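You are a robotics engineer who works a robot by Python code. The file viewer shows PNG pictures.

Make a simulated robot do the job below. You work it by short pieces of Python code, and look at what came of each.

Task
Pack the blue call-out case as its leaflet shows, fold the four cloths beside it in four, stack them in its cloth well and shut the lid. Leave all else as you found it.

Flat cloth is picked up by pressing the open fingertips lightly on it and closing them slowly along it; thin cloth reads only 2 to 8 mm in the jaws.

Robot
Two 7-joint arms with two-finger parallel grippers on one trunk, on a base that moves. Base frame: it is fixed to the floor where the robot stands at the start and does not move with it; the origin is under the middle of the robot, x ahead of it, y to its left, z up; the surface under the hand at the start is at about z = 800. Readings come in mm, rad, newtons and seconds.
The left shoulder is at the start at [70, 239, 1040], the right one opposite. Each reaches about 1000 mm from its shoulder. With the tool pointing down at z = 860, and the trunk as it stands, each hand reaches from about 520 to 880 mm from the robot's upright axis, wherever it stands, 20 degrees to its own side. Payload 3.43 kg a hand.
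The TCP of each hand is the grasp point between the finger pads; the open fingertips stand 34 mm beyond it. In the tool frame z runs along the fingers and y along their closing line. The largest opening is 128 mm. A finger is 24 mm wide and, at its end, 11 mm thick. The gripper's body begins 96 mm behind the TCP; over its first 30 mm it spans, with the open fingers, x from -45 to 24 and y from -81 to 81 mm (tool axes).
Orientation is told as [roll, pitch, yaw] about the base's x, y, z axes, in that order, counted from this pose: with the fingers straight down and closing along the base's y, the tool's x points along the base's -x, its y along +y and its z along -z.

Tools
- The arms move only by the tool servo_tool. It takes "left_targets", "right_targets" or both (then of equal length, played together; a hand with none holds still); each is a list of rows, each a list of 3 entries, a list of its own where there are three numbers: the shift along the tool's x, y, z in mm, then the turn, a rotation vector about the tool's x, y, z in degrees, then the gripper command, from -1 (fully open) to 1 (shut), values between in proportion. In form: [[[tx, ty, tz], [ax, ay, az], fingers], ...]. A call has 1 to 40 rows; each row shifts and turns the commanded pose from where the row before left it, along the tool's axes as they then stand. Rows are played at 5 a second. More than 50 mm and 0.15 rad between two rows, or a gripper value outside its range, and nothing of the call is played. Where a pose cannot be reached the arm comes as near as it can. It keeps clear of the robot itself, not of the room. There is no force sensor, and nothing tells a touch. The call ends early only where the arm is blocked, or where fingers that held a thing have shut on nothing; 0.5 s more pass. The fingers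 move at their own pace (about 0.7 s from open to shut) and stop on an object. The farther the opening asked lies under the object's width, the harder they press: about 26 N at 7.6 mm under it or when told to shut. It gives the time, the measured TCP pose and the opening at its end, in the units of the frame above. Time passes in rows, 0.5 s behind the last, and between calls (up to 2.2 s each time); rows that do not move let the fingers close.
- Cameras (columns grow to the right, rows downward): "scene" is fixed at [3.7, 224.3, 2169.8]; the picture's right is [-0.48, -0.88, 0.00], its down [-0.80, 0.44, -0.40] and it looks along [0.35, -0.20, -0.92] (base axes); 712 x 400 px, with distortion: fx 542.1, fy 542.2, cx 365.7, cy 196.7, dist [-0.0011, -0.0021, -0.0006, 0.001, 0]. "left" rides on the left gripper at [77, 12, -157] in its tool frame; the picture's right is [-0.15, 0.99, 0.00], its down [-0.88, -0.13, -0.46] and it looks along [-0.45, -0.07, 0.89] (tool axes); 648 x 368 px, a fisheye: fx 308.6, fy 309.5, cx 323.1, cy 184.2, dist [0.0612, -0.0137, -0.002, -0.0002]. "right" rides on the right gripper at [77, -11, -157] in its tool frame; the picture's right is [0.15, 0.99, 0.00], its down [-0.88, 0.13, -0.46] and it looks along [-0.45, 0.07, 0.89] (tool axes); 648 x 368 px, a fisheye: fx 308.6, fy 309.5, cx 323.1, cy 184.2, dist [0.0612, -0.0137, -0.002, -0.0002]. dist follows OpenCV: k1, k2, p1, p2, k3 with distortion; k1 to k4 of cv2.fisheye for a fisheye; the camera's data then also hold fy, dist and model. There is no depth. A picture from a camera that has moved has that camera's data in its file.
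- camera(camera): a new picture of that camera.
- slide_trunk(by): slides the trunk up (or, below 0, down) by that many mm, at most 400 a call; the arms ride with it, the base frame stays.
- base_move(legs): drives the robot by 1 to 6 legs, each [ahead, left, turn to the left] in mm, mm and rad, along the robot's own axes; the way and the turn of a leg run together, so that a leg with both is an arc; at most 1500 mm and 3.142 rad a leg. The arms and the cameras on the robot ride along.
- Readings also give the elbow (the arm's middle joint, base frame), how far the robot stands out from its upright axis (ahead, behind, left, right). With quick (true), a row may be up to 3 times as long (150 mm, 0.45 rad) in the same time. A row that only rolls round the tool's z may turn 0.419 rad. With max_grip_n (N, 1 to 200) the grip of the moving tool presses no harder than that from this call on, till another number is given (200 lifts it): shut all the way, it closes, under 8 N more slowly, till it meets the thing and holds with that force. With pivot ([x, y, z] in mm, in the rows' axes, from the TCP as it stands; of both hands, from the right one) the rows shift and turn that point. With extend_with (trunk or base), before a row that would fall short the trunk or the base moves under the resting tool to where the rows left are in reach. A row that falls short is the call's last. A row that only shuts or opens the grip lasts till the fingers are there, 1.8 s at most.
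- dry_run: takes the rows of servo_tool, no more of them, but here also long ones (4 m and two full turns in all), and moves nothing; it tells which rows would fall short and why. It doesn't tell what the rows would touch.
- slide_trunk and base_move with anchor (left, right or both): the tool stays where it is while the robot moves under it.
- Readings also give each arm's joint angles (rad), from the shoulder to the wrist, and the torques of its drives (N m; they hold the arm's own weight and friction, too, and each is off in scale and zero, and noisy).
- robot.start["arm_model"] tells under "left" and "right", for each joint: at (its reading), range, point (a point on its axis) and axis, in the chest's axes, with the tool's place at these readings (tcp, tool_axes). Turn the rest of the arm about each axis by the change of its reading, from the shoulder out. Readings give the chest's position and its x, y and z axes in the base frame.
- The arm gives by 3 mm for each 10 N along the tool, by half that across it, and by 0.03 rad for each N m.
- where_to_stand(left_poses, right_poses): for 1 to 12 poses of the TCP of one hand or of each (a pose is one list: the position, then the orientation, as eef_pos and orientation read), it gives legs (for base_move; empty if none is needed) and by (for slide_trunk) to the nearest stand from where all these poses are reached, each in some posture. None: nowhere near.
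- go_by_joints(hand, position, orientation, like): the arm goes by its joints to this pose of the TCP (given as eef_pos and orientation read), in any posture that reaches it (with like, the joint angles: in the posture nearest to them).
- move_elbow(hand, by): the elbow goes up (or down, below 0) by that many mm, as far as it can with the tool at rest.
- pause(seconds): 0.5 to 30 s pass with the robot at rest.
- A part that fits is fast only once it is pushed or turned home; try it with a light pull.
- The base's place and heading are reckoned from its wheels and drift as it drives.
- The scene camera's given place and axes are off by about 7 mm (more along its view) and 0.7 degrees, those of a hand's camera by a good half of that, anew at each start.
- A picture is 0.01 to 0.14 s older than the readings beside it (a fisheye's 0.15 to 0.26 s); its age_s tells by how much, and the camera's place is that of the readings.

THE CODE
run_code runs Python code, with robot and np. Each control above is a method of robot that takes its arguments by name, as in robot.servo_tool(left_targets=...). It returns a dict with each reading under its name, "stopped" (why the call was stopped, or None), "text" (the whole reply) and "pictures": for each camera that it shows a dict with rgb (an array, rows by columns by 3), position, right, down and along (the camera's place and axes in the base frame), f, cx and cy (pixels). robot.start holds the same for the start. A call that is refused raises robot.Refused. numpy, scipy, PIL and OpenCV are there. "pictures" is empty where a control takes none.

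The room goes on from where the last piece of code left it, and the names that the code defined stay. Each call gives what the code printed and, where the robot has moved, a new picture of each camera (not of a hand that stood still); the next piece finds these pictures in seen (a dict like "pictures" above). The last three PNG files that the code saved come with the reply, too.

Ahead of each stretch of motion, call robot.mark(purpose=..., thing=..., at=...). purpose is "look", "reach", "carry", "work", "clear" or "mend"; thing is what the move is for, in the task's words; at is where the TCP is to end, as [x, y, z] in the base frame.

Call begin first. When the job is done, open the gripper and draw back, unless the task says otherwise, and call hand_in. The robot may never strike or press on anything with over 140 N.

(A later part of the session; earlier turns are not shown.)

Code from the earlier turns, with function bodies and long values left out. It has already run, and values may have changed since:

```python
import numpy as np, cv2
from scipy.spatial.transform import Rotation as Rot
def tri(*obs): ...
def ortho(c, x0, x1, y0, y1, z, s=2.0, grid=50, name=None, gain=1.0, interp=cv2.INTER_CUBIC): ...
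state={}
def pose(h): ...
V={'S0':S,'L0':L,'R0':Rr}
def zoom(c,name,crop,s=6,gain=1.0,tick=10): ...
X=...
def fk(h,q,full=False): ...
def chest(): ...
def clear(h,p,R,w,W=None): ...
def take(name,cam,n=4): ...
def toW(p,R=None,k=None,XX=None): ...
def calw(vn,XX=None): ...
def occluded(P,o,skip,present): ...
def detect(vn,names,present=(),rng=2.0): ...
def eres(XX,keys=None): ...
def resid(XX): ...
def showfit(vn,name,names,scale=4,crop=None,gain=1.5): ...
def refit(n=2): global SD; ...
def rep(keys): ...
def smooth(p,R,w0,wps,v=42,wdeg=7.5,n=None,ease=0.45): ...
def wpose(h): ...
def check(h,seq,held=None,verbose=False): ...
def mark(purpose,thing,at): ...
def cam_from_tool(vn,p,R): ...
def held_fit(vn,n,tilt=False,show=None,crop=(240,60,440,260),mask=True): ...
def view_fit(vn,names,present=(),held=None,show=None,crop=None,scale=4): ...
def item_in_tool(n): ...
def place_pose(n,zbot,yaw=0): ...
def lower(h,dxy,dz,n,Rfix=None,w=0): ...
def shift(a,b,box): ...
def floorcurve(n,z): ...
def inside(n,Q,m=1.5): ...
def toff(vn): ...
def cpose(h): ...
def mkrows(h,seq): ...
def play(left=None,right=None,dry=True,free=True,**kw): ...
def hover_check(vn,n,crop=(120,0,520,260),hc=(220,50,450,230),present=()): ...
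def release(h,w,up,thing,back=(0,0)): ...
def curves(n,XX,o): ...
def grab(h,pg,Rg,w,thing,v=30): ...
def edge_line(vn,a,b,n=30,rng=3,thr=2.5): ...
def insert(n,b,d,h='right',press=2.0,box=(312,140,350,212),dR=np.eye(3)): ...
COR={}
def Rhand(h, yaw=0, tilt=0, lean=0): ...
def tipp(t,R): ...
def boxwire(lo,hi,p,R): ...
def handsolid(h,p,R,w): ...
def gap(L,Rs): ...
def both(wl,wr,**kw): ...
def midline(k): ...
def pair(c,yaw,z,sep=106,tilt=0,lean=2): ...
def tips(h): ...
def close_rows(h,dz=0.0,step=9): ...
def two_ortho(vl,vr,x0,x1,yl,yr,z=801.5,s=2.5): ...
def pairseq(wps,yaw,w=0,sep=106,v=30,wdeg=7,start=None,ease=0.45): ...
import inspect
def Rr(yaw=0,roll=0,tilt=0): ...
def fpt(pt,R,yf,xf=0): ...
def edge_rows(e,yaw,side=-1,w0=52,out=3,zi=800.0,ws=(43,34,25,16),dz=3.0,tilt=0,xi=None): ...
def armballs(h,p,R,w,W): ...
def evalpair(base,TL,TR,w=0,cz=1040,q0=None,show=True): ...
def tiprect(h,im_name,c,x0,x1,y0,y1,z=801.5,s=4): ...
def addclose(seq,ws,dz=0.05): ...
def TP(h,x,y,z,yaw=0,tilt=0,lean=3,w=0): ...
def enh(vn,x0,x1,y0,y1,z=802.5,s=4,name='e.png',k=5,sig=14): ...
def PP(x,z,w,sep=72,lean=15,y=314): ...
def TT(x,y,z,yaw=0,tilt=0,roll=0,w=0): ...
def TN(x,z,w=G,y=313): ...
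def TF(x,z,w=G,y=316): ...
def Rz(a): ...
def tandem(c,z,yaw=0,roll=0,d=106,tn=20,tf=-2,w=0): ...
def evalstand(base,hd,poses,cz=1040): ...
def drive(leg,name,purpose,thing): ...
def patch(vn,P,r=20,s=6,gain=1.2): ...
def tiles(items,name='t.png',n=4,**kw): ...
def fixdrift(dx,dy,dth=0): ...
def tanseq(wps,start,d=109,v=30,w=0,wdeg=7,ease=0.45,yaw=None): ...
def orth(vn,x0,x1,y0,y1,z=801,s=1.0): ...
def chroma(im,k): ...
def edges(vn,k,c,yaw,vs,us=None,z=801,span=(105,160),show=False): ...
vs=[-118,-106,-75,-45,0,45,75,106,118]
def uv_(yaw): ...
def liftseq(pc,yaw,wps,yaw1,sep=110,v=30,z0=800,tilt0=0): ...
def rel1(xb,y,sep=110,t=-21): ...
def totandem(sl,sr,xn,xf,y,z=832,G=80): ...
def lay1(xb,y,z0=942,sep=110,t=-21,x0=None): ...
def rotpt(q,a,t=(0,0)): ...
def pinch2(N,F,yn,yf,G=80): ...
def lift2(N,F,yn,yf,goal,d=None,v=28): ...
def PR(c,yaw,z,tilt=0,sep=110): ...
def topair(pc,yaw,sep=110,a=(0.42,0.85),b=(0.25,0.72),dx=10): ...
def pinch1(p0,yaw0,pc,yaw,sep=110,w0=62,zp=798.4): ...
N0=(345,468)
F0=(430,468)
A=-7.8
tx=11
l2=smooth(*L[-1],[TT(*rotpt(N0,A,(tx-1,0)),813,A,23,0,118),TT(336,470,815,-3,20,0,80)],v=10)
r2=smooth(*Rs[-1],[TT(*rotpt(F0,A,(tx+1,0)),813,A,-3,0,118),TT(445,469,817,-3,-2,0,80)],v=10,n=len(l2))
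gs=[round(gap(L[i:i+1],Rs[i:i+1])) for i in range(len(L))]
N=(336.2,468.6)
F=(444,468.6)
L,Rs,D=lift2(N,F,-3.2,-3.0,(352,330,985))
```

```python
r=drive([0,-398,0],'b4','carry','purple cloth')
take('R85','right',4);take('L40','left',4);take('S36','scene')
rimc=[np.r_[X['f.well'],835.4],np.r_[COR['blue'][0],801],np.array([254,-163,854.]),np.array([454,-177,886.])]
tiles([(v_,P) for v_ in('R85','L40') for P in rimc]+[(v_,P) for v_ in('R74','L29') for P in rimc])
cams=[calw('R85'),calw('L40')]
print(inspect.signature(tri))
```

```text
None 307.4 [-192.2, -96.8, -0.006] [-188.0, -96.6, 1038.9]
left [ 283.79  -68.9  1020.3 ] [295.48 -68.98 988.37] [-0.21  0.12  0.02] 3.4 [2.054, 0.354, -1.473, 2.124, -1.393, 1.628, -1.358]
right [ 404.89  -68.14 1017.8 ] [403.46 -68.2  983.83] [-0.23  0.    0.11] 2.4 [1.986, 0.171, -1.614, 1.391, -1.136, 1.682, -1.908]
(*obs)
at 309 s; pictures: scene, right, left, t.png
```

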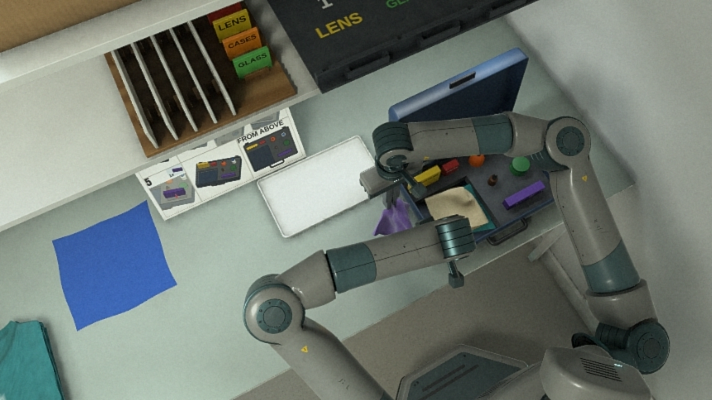

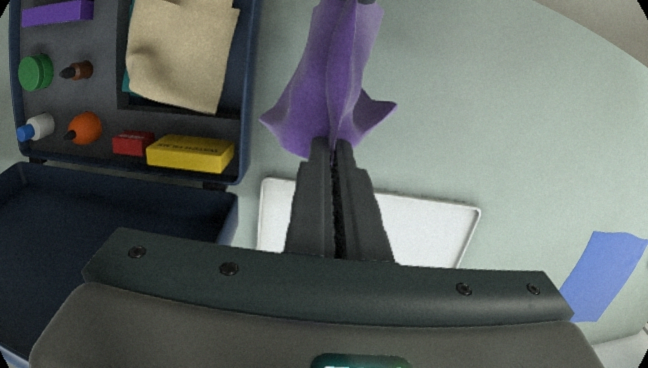

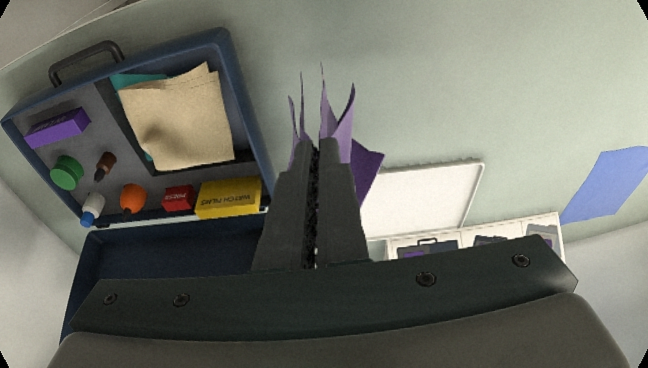

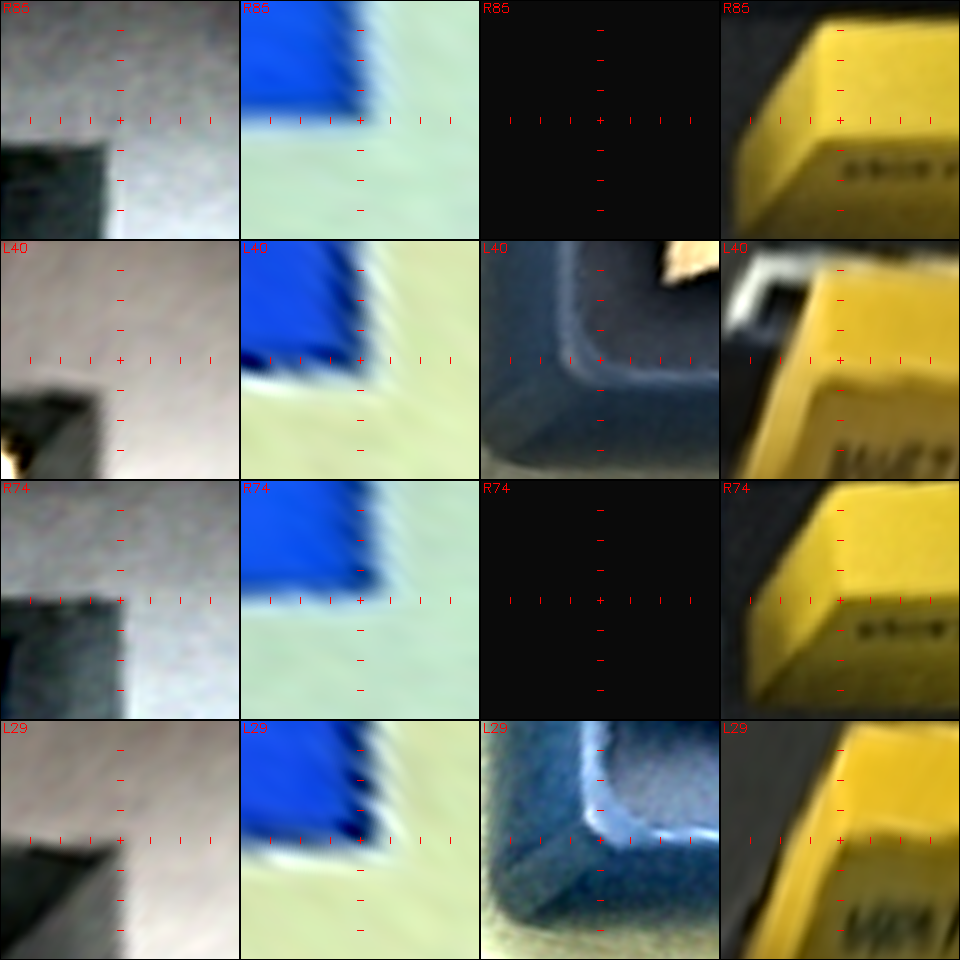

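```python
fixdrift(4,-3)
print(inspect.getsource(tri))
cR_,cL_,cS_=calw('R85'),calw('L40'),calw('S36')
print(tips('left'),tips('right'))
print('flare +y',tri((cR_,(397,103)),(cL_,(384,154))))
zoom(V['S36'],'z3.png',(360,170,500,260),s=7,gain=1.4)
zoom(V['R85'],'z2.png',(100,0,420,170),s=3.4,gain=1.4)
zoom(V['L40'],'z1.png',(100,40,420,220),s=3.4,gain=1.4)
```

```text
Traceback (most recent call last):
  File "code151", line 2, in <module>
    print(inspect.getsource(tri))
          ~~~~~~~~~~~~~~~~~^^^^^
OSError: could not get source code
at 309 s; pictures: none, as the robot has not moved
```

```python
cR_,cL_,cS_=calw('R85'),calw('L40'),calw('S36')
print(tips('left'),tips('right'),X['b4'])
print('flare +y',tri((cR_,(397,103)),(cL_,(384,154))))
zoom(V['S36'],'z3.png',(360,170,500,260),s=7,gain=1.4)
zoom(V['R85'],'z2.png',(100,0,420,170),s=3.4,gain=1.4)
zoom(V['L40'],'z1.png',(100,40,420,220),s=3.4,gain=1.4)
```

```text
[299.48 -71.98 988.37] [407.46 -71.2  983.83] [4.37 6.74 0.22]
flare +y (array([375.59, -15.1 , 912.49]), [0.17580427527188763, 0.17580427527191186])
at 309 s; pictures: z3.png, z2.png, z1.png
```

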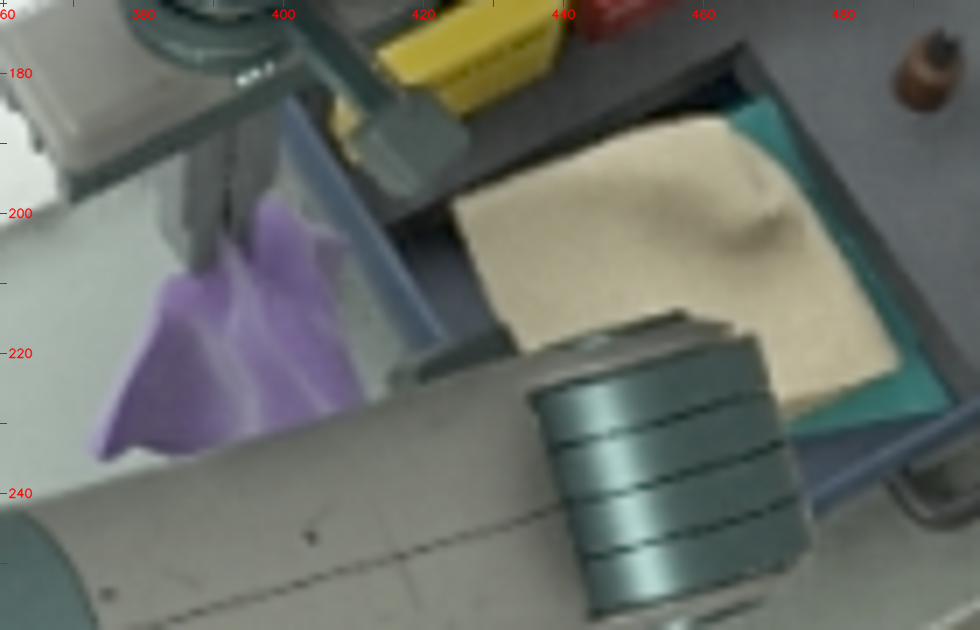

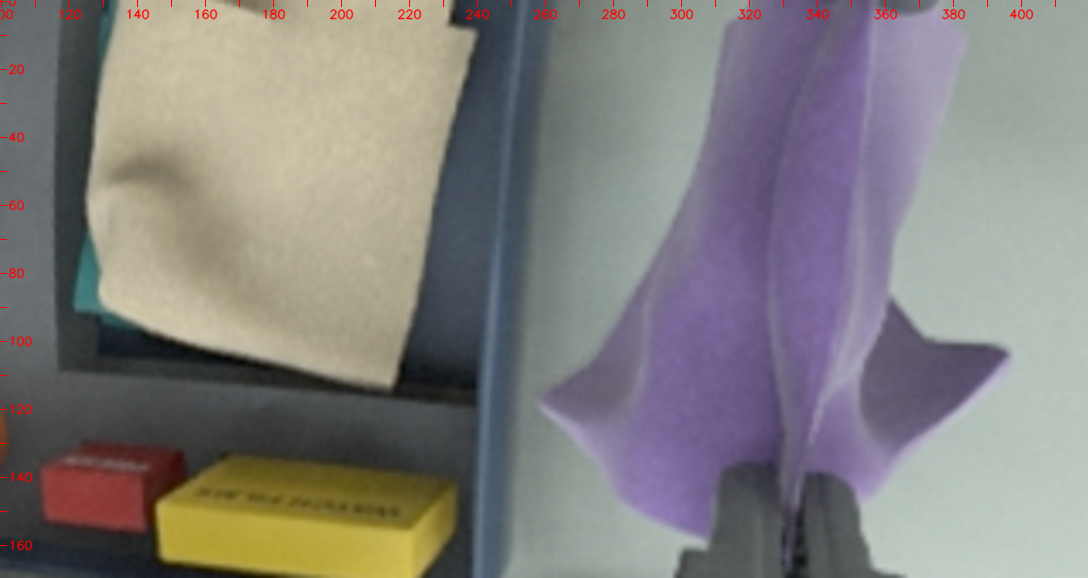

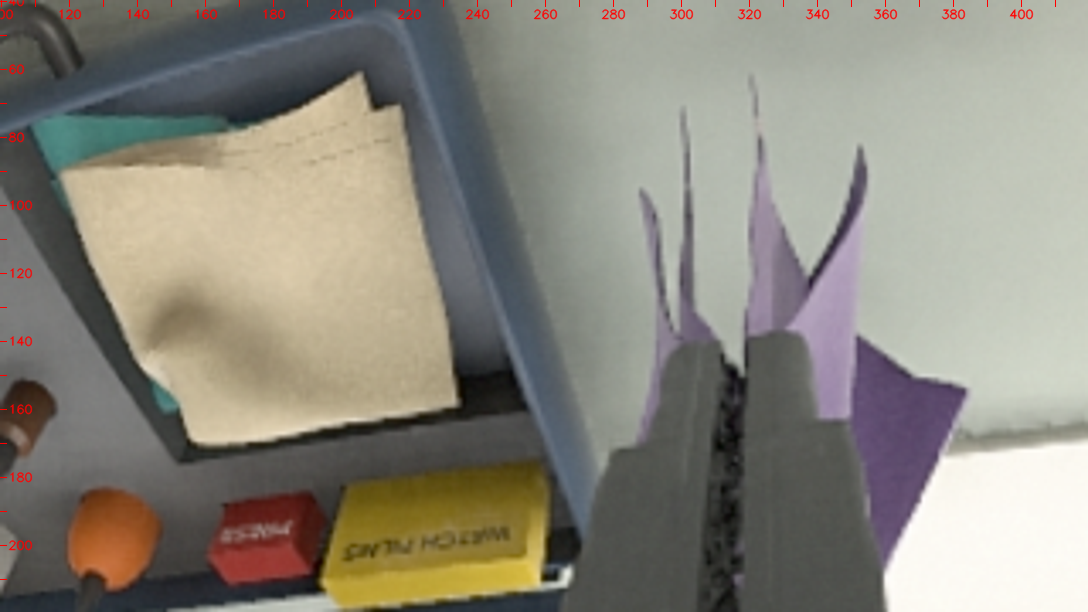

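```python
print('C',tri((cR_,(130,88)),(cL_,(157,170))));print('near fold',tri((cL_,(118,90)),(cS_,(488,221))));print('far left',tri((cR_,(215,114)),(cL_,(234,159))));print('near left',tri((cR_,(240,9)),(cL_,(218,71))))
def tanseq(wps,start,d=109,v=30,w=0,wdeg=7,ease=0.45,tf=-2,d0=None,tf0=None,tn=20,tn0=None):
    f=lambda q:(np.array(q[:3],float),Rot.from_euler('xz',[q[3],q[5] if len(q)>5 else 0],degrees=True).as_matrix(),q[4] if len(q)>4 else w)
    sq=smooth(*f(start),[f(q) for q in wps],v=v,wdeg=wdeg,ease=ease); L=[];Rs=[]
    for i,(p,R,ww) in enumerate(sq):
        k=min(1,(i+1)/min(3,len(sq))); mix=lambda a,b:b if a is None else a+k*(b-a)
        e=Rot.from_matrix(R).as_euler('xyz',degrees=True); a,b=tandem(p[:2],p[2],e[2],e[0],d=mix(d0,d),tf=mix(tf0,tf),tn=mix(tn0,tn),w=ww); L.append(a);Rs.append(b)
    return L,Rs
L,Rs=tanseq([(349,-76,950,0),(347,-82,918,1)],(353.5,-71.6,984,0),d=103,d0=108,tf=0,tf0=-2,v=24)
print(len(L),gap(L,Rs)); check('left',L); check('right',Rs)
assert gap(L,Rs)>15
mark('carry','purple cloth',Rs[-1][0])
r=play(left=L,right=Rs)
take('R86','right',4);take('L41','left',4);take('S37','scene')
zoom(V['S37'],'z3.png',(360,170,500,260),s=7,gain=1.4)
zoom(V['R86'],'z2.png',(200,0,440,190),s=4,gain=1.4)
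zoom(V['L41'],'z1.png',(200,40,440,230),s=4,gain=1.4)
```

```text
C (array([ 395.17, -298.53,  859.3 ]), [0.41323881781146454, 0.4132388178114474])
near fold (array([ 290.6 , -321.37,  815.15]), [0.4039463566493213, 0.40394635664936884])
far left (array([ 425.92, -202.95,  826.77]), [0.23812475342252312, 0.23812475342231995])
near left (array([ 302.25, -184.56,  812.58]), [0.31706287875030814, 0.317062878750389])
4 21.621597900924257
left clear {'lid': 223, 'shelf': 266, 'wall': 600, 'leaf': 417, 'rim': 93} ikerr 0.0 end q [ 1.97  0.31 -1.56  2.19 -1.51  1.59 -1.26] elbow [ 271.  237. 1199.]
right clear {'lid': 81, 'shelf': 99, 'wall': 285, 'leaf': 325, 'rim': 93} ikerr 0.0 end q [ 1.92  0.24 -1.65  1.58 -1.23  1.55 -1.82] elbow [ 279. -411. 1179.]
left t 311.1 stopped None at [283.63 -82.51 953.4 ] err [-0.24  0.11 -0.04] rot err [ 0.02  0.12 -0.1 ] w 3.4 elbow [267.0, 237.0, 1199.0] q [1.962, 0.311, -1.548, 2.196, -1.515, 1.595, -1.258]
right t 311.1 stopped None at [398.53 -82.27 952.3 ] err [0.03 0.32 0.31] rot err [-0.08 -0.17 -0.07] w 2.4 elbow [275.0, -411.1, 1179.0] q [1.913, 0.237, -1.646, 1.58, -1.243, 1.559, -1.815]
at 312 s; pictures: scene, right, left, z3.png, z2.png, z1.png
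```

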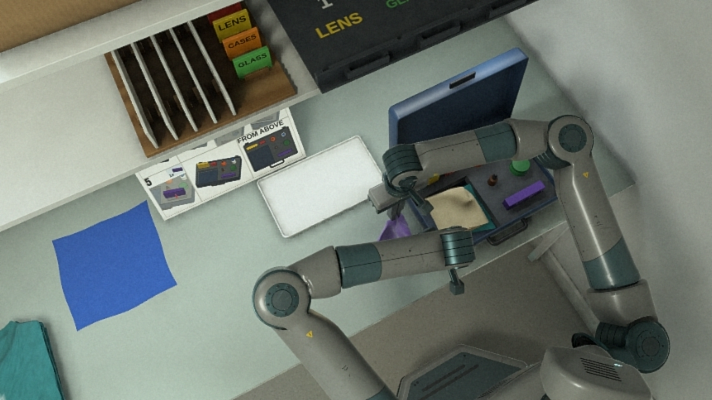

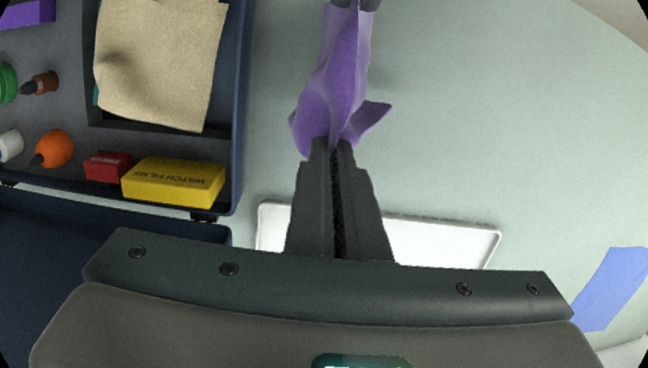

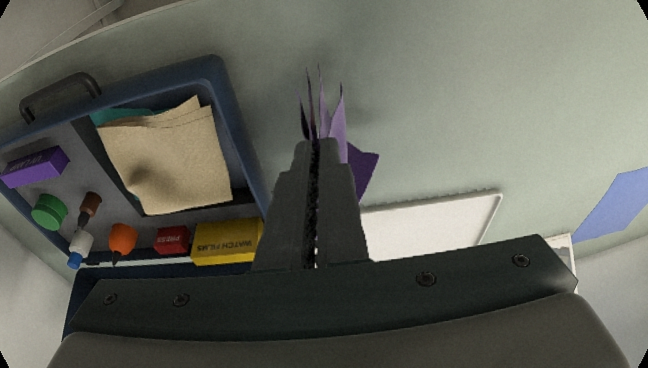

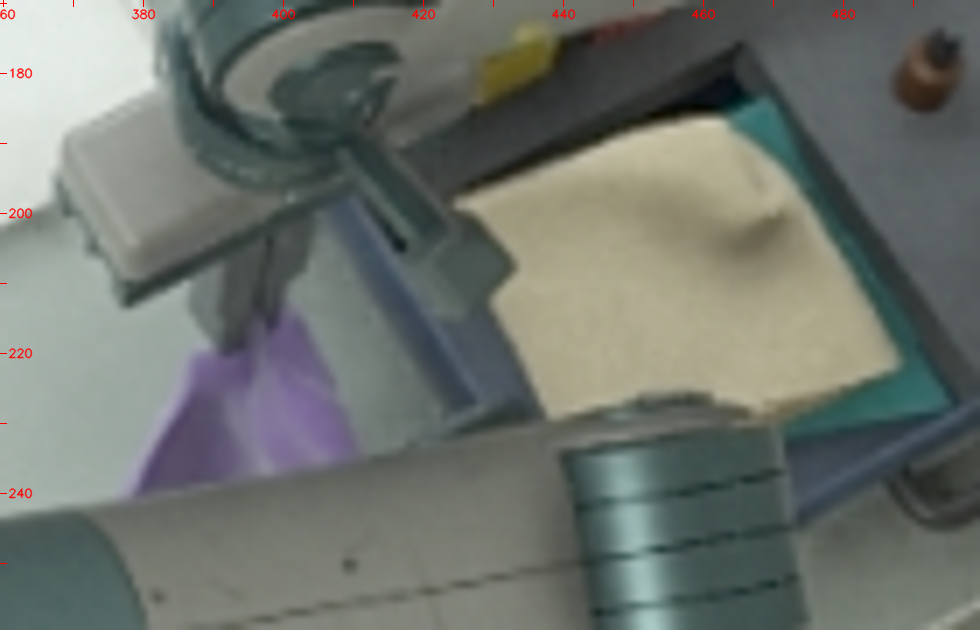

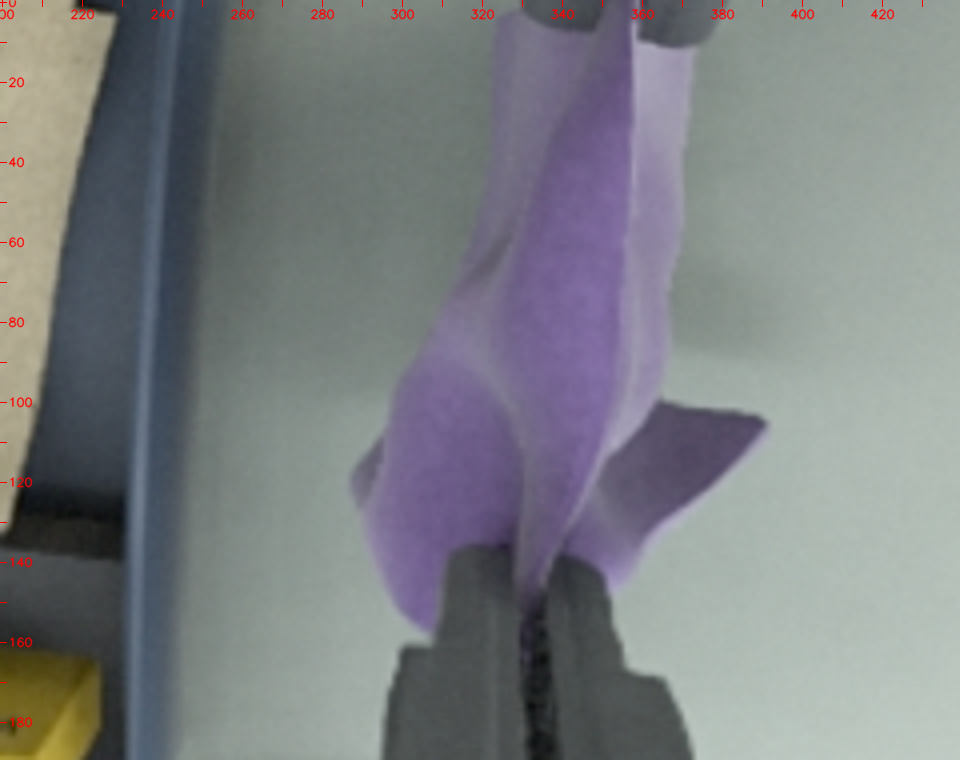

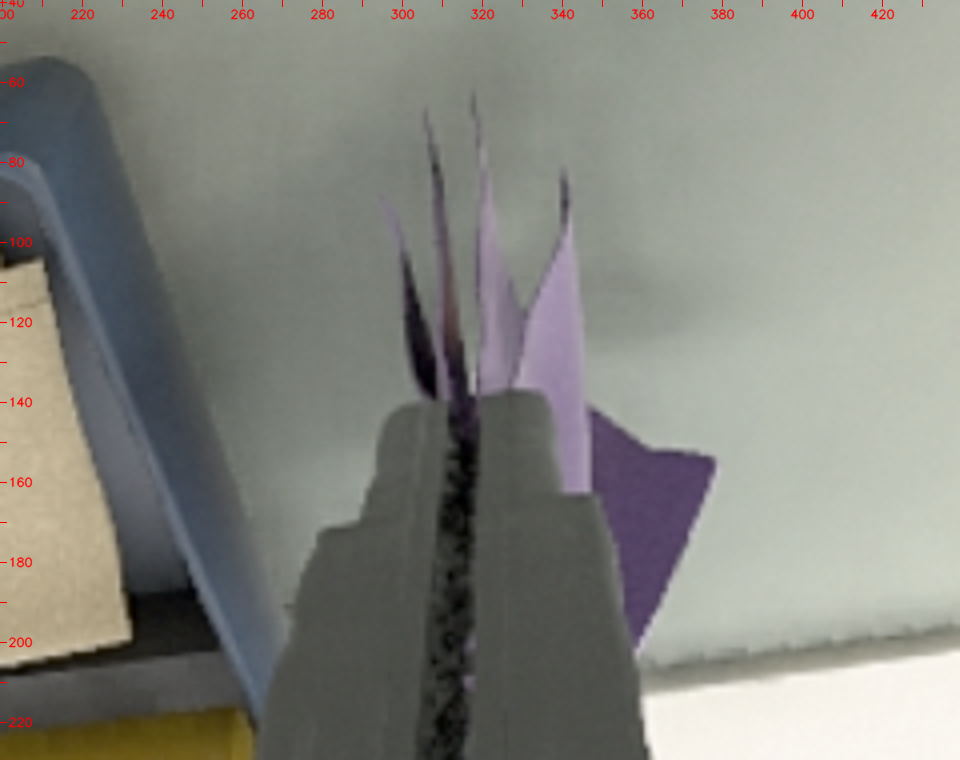

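```python
L,Rs=tanseq([(346,-130,909,3),(346,-176,897,8),(346,-225,875,13),(346,-262,857,16),(346,-289,842,18)],(347,-82,918,1),d=103,tf=0,v=22)
print(len(L),gap(L,Rs)); check('left',L); check('right',Rs)
mark('carry','purple cloth',Rs[-1][0])
r=play(left=L,right=Rs)
take('R87','right',6);take('L42','left',6);take('S38','scene')
ortho(calw('R87'),240,460,-370,-140,832,s=4,grid=25,name='o2.png',gain=1.7)
ortho(calw('L42'),240,460,-370,-140,832,s=4,grid=25,name='o1.png',gain=1.7)
```

```text
12 21.621597900924243
left clear {'lid': 208, 'shelf': 227, 'wall': 333, 'leaf': 418, 'rim': 16} ikerr 0.0 end q [ 1.9  -0.37 -1.72  1.51 -1.51  1.72 -1.36] elbow [ 251.  -48. 1156.]
right clear {'lid': 83, 'shelf': 120, 'wall': 53, 'leaf': 327, 'rim': 40} ikerr 0.0 end q [ 1.72  0.85 -1.61  1.85 -1.28  1.35 -2.16] elbow [ 180. -642. 1081.]
left t 315.5 stopped None at [ 282.86 -300.62  874.5 ] err [-0.01 -0.66 -1.21] rot err [-0.01 -0.1   0.05] w 3.4 elbow [247.0, -47.0, 1159.0] q [1.897, -0.367, -1.723, 1.52, -1.511, 1.712, -1.354]
right t 315.5 stopped None at [ 397.06 -300.48  874.  ] err [-0.44 -0.98 -0.34] rot err [0.22 0.   0.1 ] w 2.4 elbow [176.0, -642.0, 1083.1] q [1.721, 0.852, -1.611, 1.852, -1.286, 1.347, -2.164]
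at 316 s; pictures: scene, right, left, o2.png, o1.png
```

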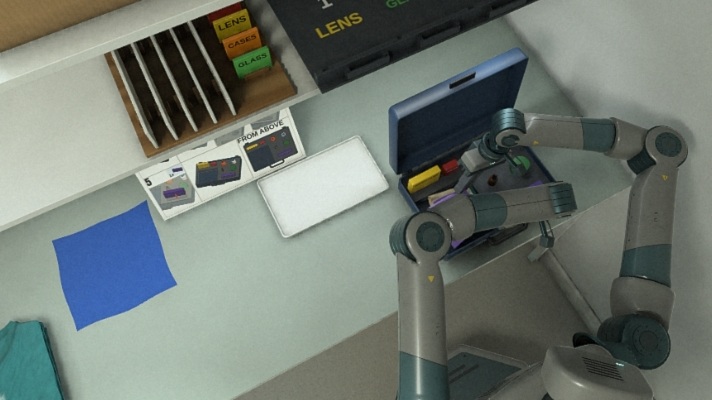

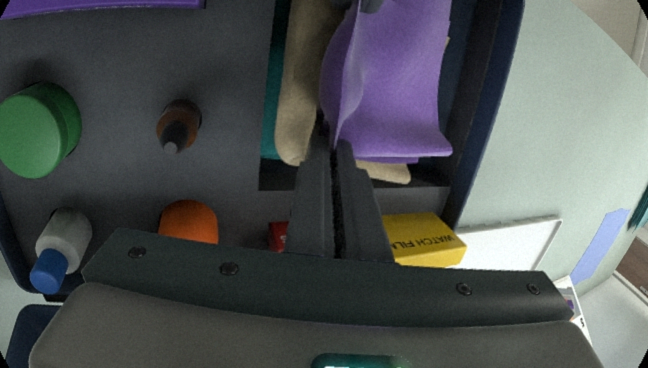

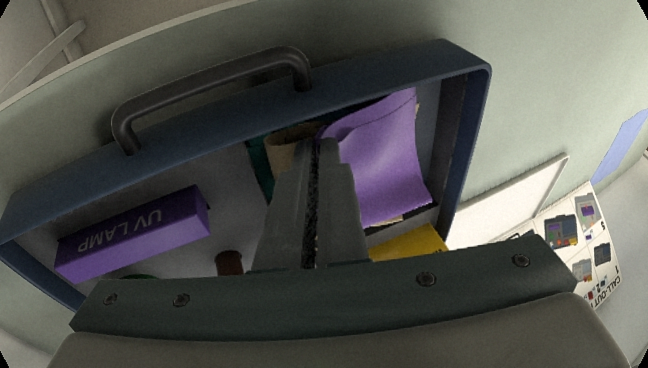

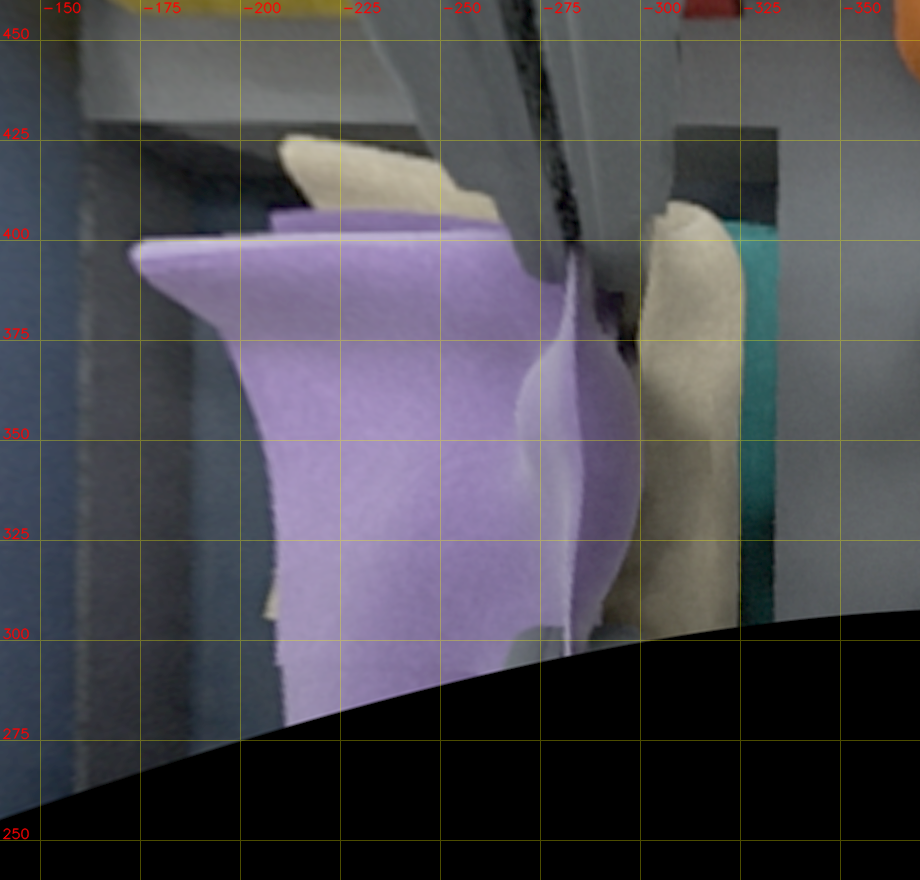

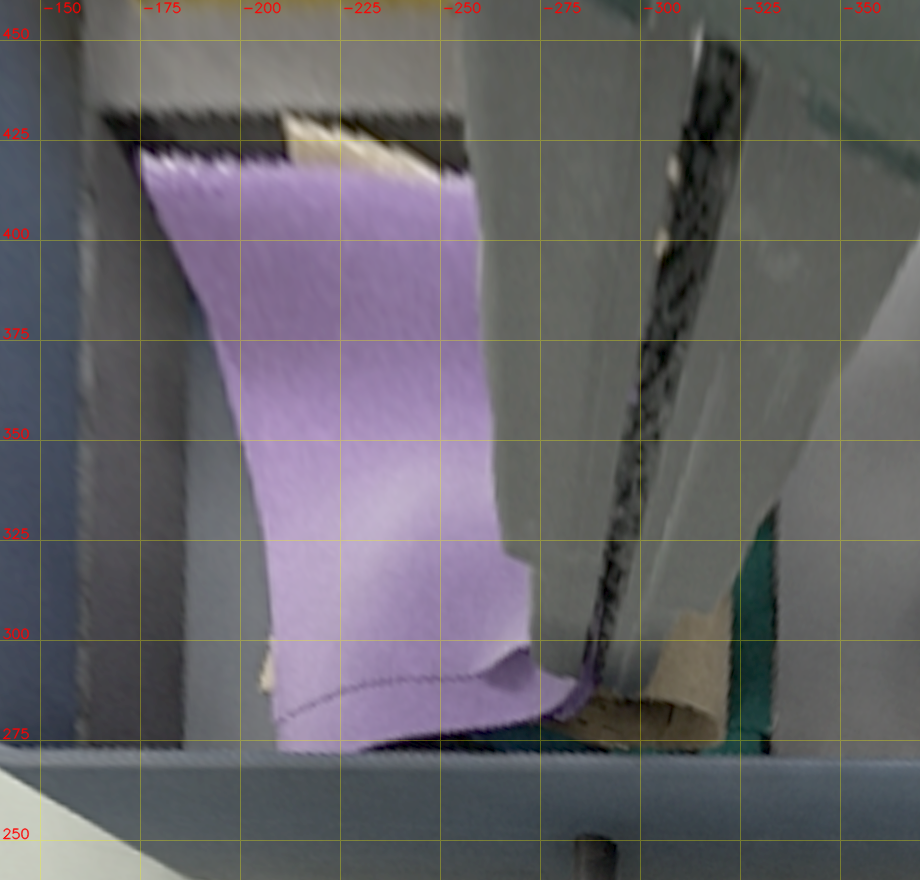

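```python
kw=dict(d=103,tf=0)
L,Rs=tanseq([(346,-288.5,841.5,17,20,0)],(346,-289,842,18,0,0),v=22,**kw)
l2,r2=tanseq([(346.5,-296,848,11,20,0),(347,-311,851,3,20,0),(347,-322,858,-2,20,0),(348,-317,886,-2,28,0),(350,-290,920,0,40,0)],(346,-288.5,841.5,17,20,0),v=22,d=109,d0=103,tf=-2,tf0=0)
L+=l2;Rs+=r2
print(len(L),gap(L,Rs)); check('left',L); check('right',Rs)
mark('clear','purple cloth',Rs[-1][0])
r=play(left=L,right=Rs)
take('R88','right',6);take('L43','left',6);take('S39','scene')
ortho(calw('R88'),240,460,-370,-140,835,s=4,grid=25,name='o2.png',gain=1.6)
ortho(calw('L43'),240,460,-370,-140,835,s=4,grid=25,name='o1.png',gain=1.6)
```

```text
9 21.621597900924264
left clear {'lid': 208, 'shelf': 230, 'wall': 338, 'leaf': 447, 'rim': 16} ikerr 0.0 end q [ 1.95 -0.16 -1.54  1.71 -1.54  1.59 -1.26] elbow [ 270.   34. 1194.]
right clear {'lid': 71, 'shelf': 104, 'wall': 56, 'leaf': 371, 'rim': 79} ikerr 0.0 end q [ 1.91  0.64 -1.66  1.72 -1.25  1.66 -2.07] elbow [ 219. -574. 1155.]
left t 317.9 stopped None at [ 283.62 -290.31  954.7 ] err [-0.25 -0.31 -0.75] rot err [ 0.11 -0.11 -0.03] w 38.2 elbow [265.0, 35.0, 1197.0] q [1.958, -0.164, -1.545, 1.717, -1.536, 1.588, -1.257]
right t 317.9 stopped None at [ 405.72 -290.15  952.9 ] err [ 0.03 -0.15 -1.08] rot err [ 0.17 -0.11 -0.19] w 38.5 elbow [215.0, -574.0, 1157.0] q [1.909, 0.648, -1.656, 1.726, -1.258, 1.662, -2.063]
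at 318 s; pictures: scene, right, left, o2.png, o1.png
```

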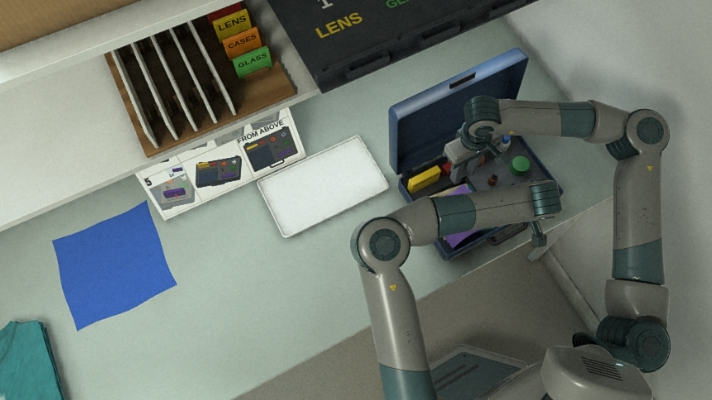

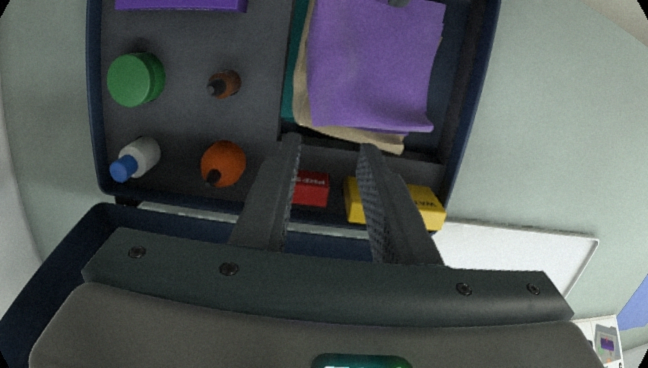

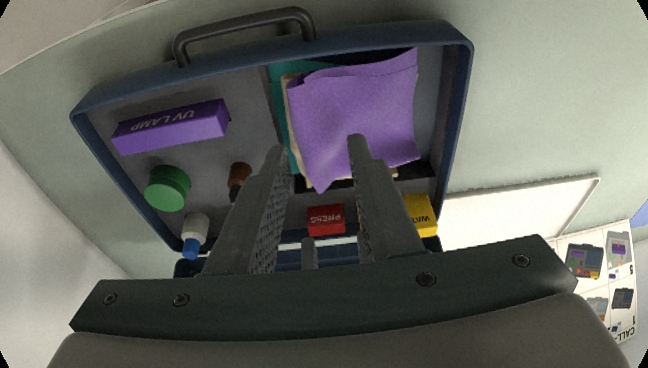

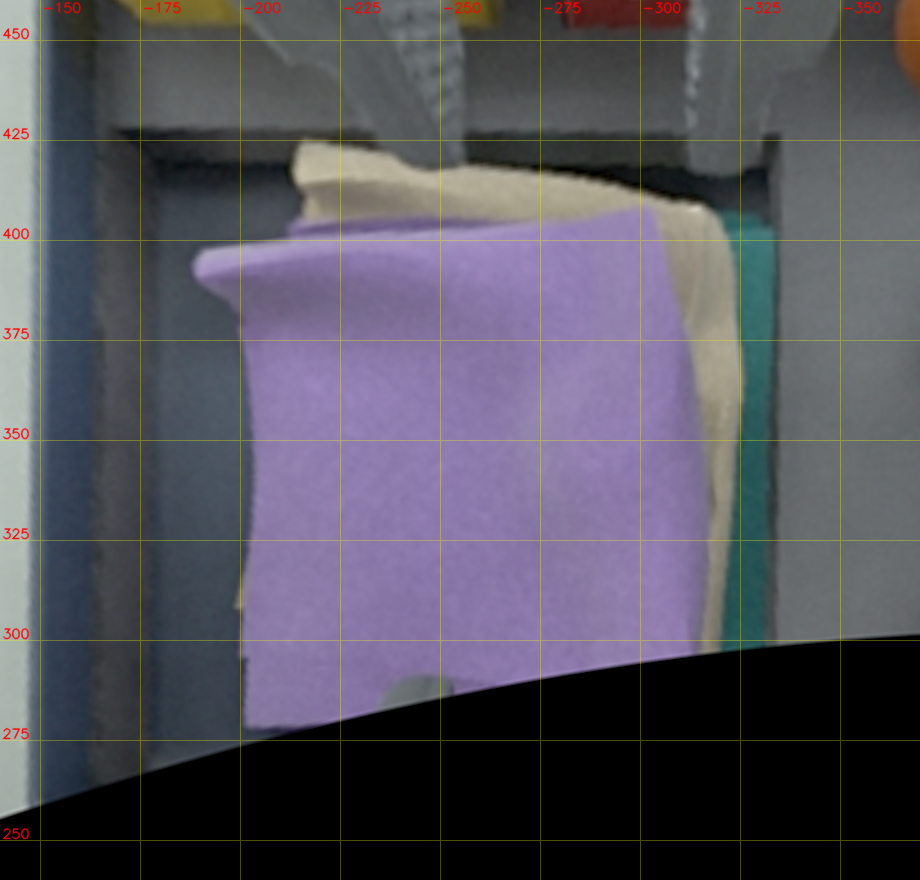

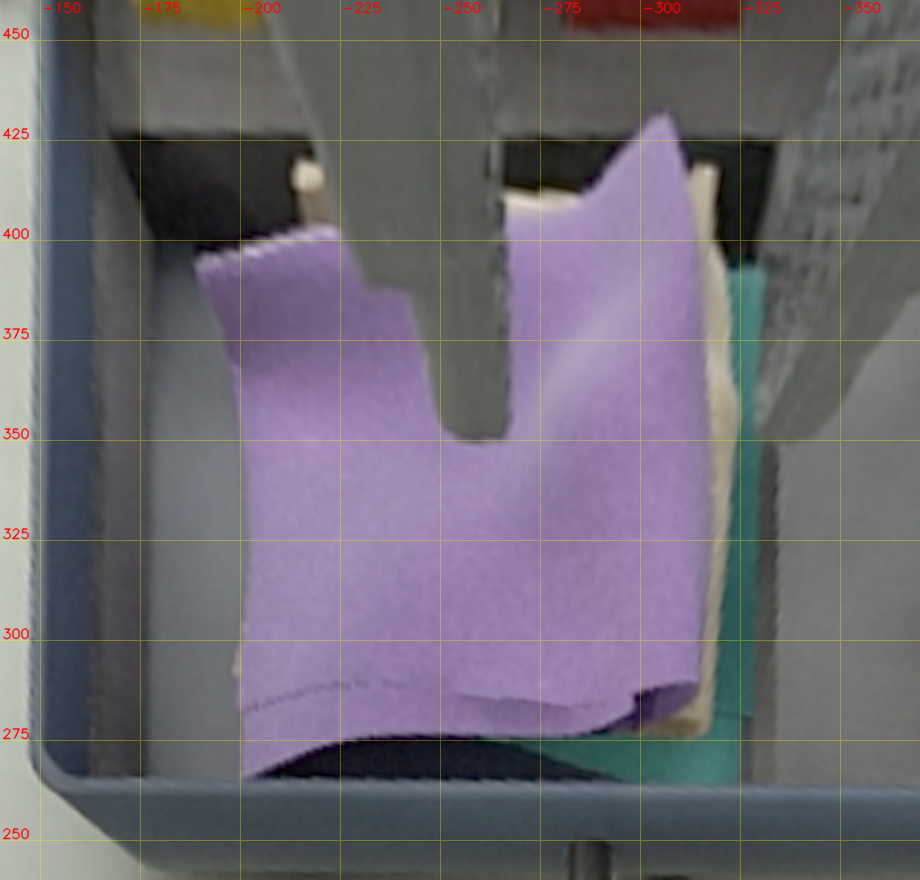

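```python
print(state['robot x, y, heading'],toW(np.array(state['chest position'])))
for base in[(-60,360),(-90,380),(-90,420),(-120,420),(-120,460)]:
    print('blue',base,evalstand(base,0,[PR((660,598),-2.5,800)]),evalstand(base,0,[PR((640,596),-2,925,20)]))
```

```text
[-192.1, -97.0, -0.006] [-183.63  -95.49 1038.9 ]
blue (-60, 360) (np.float64(0.0), np.float64(0.22), 35, {'lid': 347, 'shelf': 120, 'wall': 812, 'rim': 332}) (np.float64(0.0), np.float64(0.37), 35, {'lid': 294, 'shelf': 28, 'wall': 812, 'rim': 332})
blue (-90, 380) (np.float64(0.0), np.float64(0.18), 35, {'lid': 391, 'shelf': 120, 'wall': 832, 'rim': 361}) (np.float64(0.0), np.float64(0.39), 35, {'lid': 315, 'shelf': 28, 'wall': 832, 'rim': 352})
blue (-90, 420) (np.float64(0.0), np.float64(0.31), 35, {'lid': 374, 'shelf': 120, 'wall': 872, 'rim': 376}) (np.float64(0.0), np.float64(0.49), 35, {'lid': 313, 'shelf': 28, 'wall': 868, 'rim': 369})
blue (-120, 420) (np.float64(0.0), np.float64(0.16), 35, {'lid': 448, 'shelf': 120, 'wall': 872, 'rim': 404}) (np.float64(0.0), np.float64(0.45), 35, {'lid': 339, 'shelf': 28, 'wall': 872, 'rim': 380})
blue (-120, 460) (np.float64(0.0), np.float64(0.31), 35, {'lid': 418, 'shelf': 120, 'wall': 912, 'rim': 414}) (np.float64(0.0), np.float64(0.54), 35, {'lid': 339, 'shelf': 28, 'wall': 885, 'rim': 394})
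at 318 s; pictures: none, as the robot has not moved
```

```python
def drivecheck(dx,dy):
    cp,cR=chest(); m={}
    for h in('left','right'):
        q=np.array(state[h+'_joint angles']); a,B,pts,_=fk(h,q,True); off=cp+cR@a-pose(h)[0]; W=toW(cp+pts@cR.T-off); p,R=wpose(h)
        for k in np.linspace(0,1,21):
            s=np.array([dx*k,dy*k,0])
            for n_,x in clear(h,p+s,R,state[h+'_width'],W+s).items(): m[h[0]+n_]=min(m.get(h[0]+n_,999),x)
    return m
m=drivecheck(97,495); print(m)
assert min(m.values())>28
r=drive([97,495,0],'b5','reach','blue cloth')
take('R89','right',4);take('L44','left',4);take('S40','scene')
tiles([(v_,np.r_[COR['blue'][i],801]) for v_ in('R89','L44') for i in range(4)])
ortho(calw('S40'),240,460,-370,-140,835,s=4,grid=25,name='o1.png',gain=1.5)
```

```text
{'llid': 179, 'lshelf': 172, 'lwall': 395, 'lleaf': 328, 'lrim': 64, 'rlid': 35, 'rshelf': 51, 'rwall': 120, 'rleaf': 229, 'rrim': 64}
None 321.1 [-89.7, 398.1, -0.01] [-86.1, 398.8, 1038.9]
left [382.93 205.87 954.7 ] [394.62 205.91 922.77] [ 0.05 -0.    0.01] 38.2 [1.958, -0.168, -1.545, 1.712, -1.536, 1.59, -1.257]
right [504.83 206.13 953.1 ] [503.71 206.31 919.12] [ 0.11 -0.   -0.07] 38.5 [1.909, 0.649, -1.655, 1.726, -1.258, 1.662, -2.063]
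at 321 s; pictures: scene, right, left, t.png, o1.png
```

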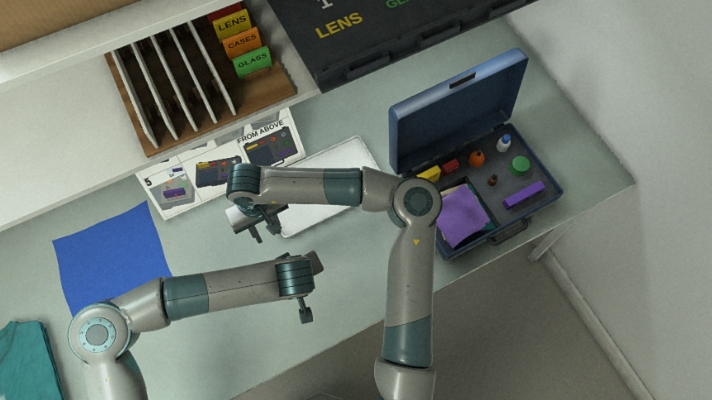

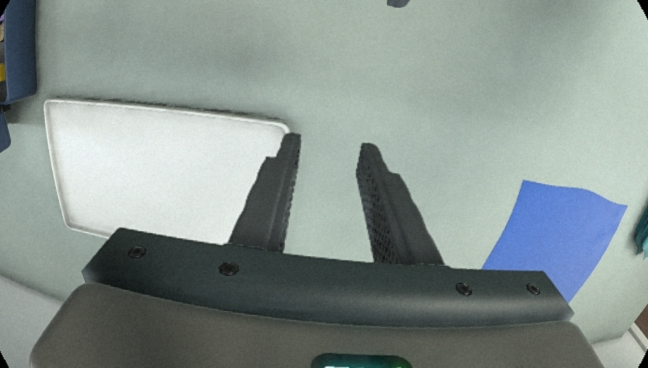

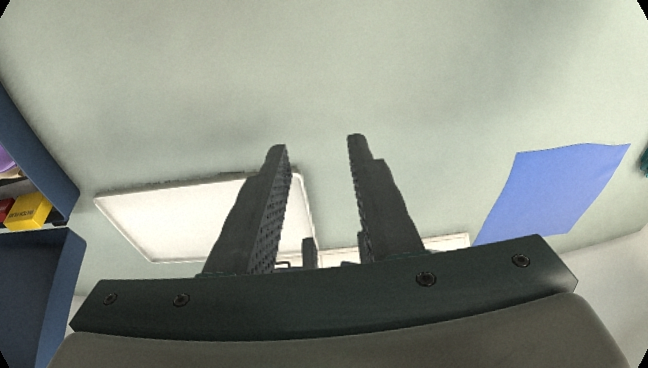

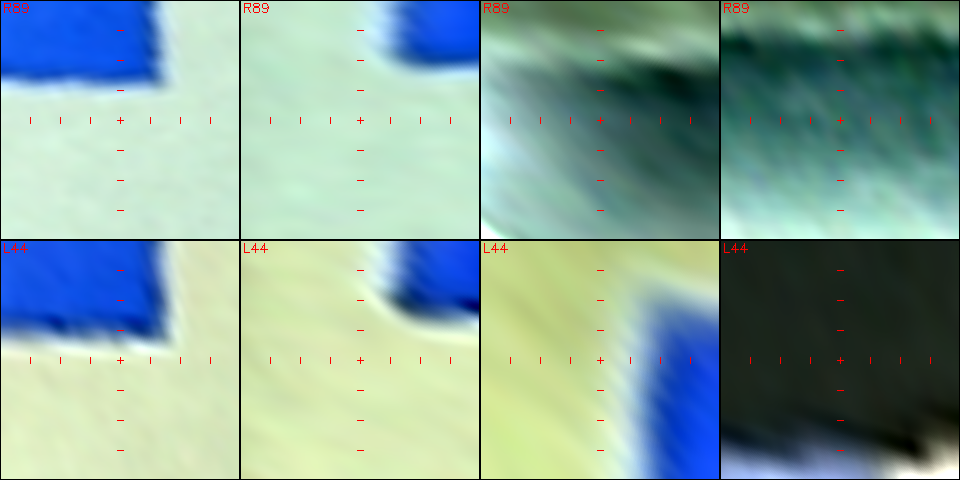

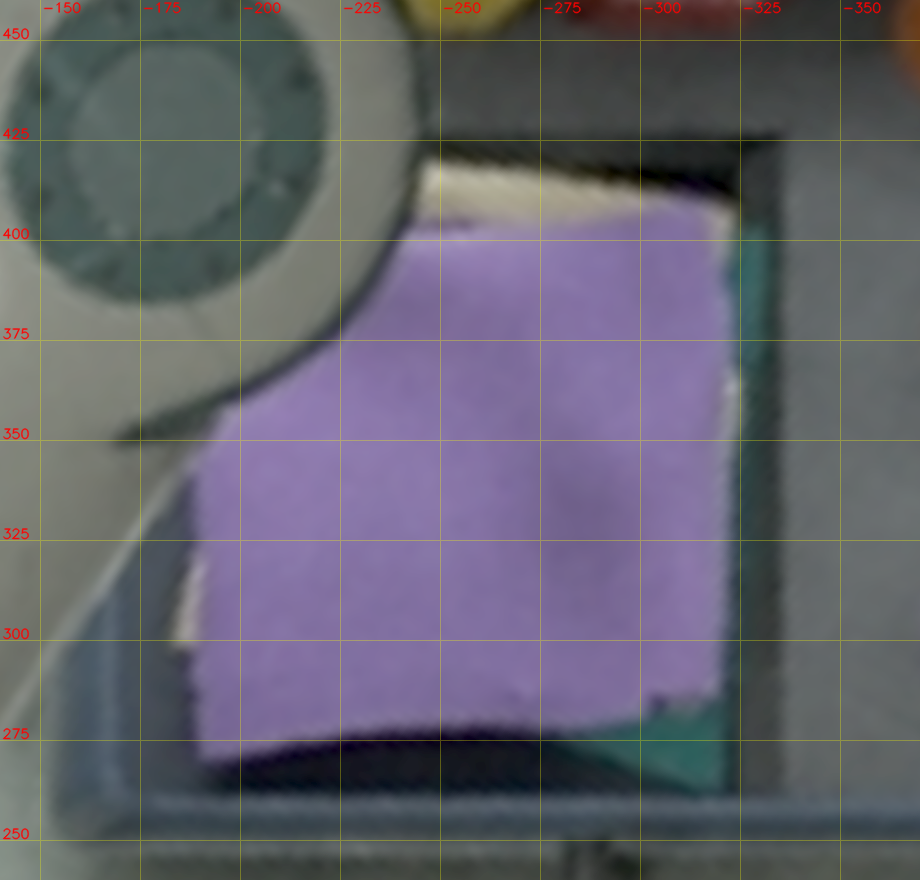

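```python
fixdrift(-6.5,6.5)
c,yaw=midline('blue'); u,v=uv_(yaw); pc=c-13*u+3*v; yaw1=yaw-0.7
T=pair(pc,yaw1,818,110); T2=pair(pc-8*u,yaw1,842,112)
wl=[TT(420,430,902,5,20,0,52),TP('left',560,650,868,-42,10,6,w=62),T2['left']+(62,),T['left']+(62,)]
wr=[TT(520,275,900,-14,-2,0,50),TP('right',585,400,866,38,2,2,w=62),T2['right']+(62,),T['right']+(62,)]
L,Rs=both(wl,wr,v=46)
gs=[round(gap(L[i:i+1],Rs[i:i+1])) for i in range(len(L))]; print(len(L),gs); a=check('left',L); b=check('right',Rs)
assert min(gs)>22 and min(b.values())>28 and min(a.values())>28
mark('reach','blue cloth',Rs[-1][0])
r=play(left=L,right=Rs)
take('R90','right',4);take('L45','left',4)
for vn in('R90','L45'):
    e=edges(vn,'blue',c,yaw,vs,[-60,-13,60]); print(vn); [print('   ',k,x) for k,x in e.items()]
```

```text
20 [37, 39, 39, 37, 41, 43, 49, 67, 77, 82, 91, 104, 112, 98, 80, 63, 49, 39, 37, 35]
left clear {'lid': 365, 'shelf': 62, 'wall': 926, 'leaf': 199, 'rim': 376} ikerr 0.0 end q [ 1.7   0.58 -1.69  1.09 -1.42  1.56 -1.1 ] elbow [ 362.  841. 1082.]
right clear {'lid': 174, 'shelf': 47, 'wall': 635, 'leaf': 30, 'rim': 253} ikerr 0.0 end q [ 1.73 -0.15 -1.82  0.66 -1.24  1.5  -0.74] elbow [ 397.  250. 1093.]
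left t 326.4 stopped None at [665.84 710.17 852.1 ] err [0.57 1.74 0.12] rot err [-0.13 -0.11 -0.1 ] w 60.3 elbow [358.0, 844.0, 1087.0] q [1.709, 0.583, -1.7, 1.101, -1.417, 1.553, -1.101]
right t 326.4 stopped None at [654.59 487.23 851.2 ] err [ 0.01  0.91 -0.78] rot err [-0.1   0.18  0.16] w 60.4 elbow [394.0, 247.0, 1095.0] q [1.723, -0.14, -1.801, 0.684, -1.26, 1.504, -0.735]
R90
    near [-132.  -132.5 -132.5 -135.     nan    nan    nan    nan    nan]
    far [128.  126.  122.5 122.5 126.    nan   nan   nan   nan]
    left [nan nan nan]
    right [-110.5 -125.5 -122.5]
L45
    near [   nan    nan    nan    nan    nan -133.5 -129.5 -128.  -128.5]
    far [  nan   nan   nan   nan 126.  125.  127.  131.  132.5]
    left [128.5 136.  127.5]
    right [nan nan nan]
at 326 s; pictures: scene, right, left
```

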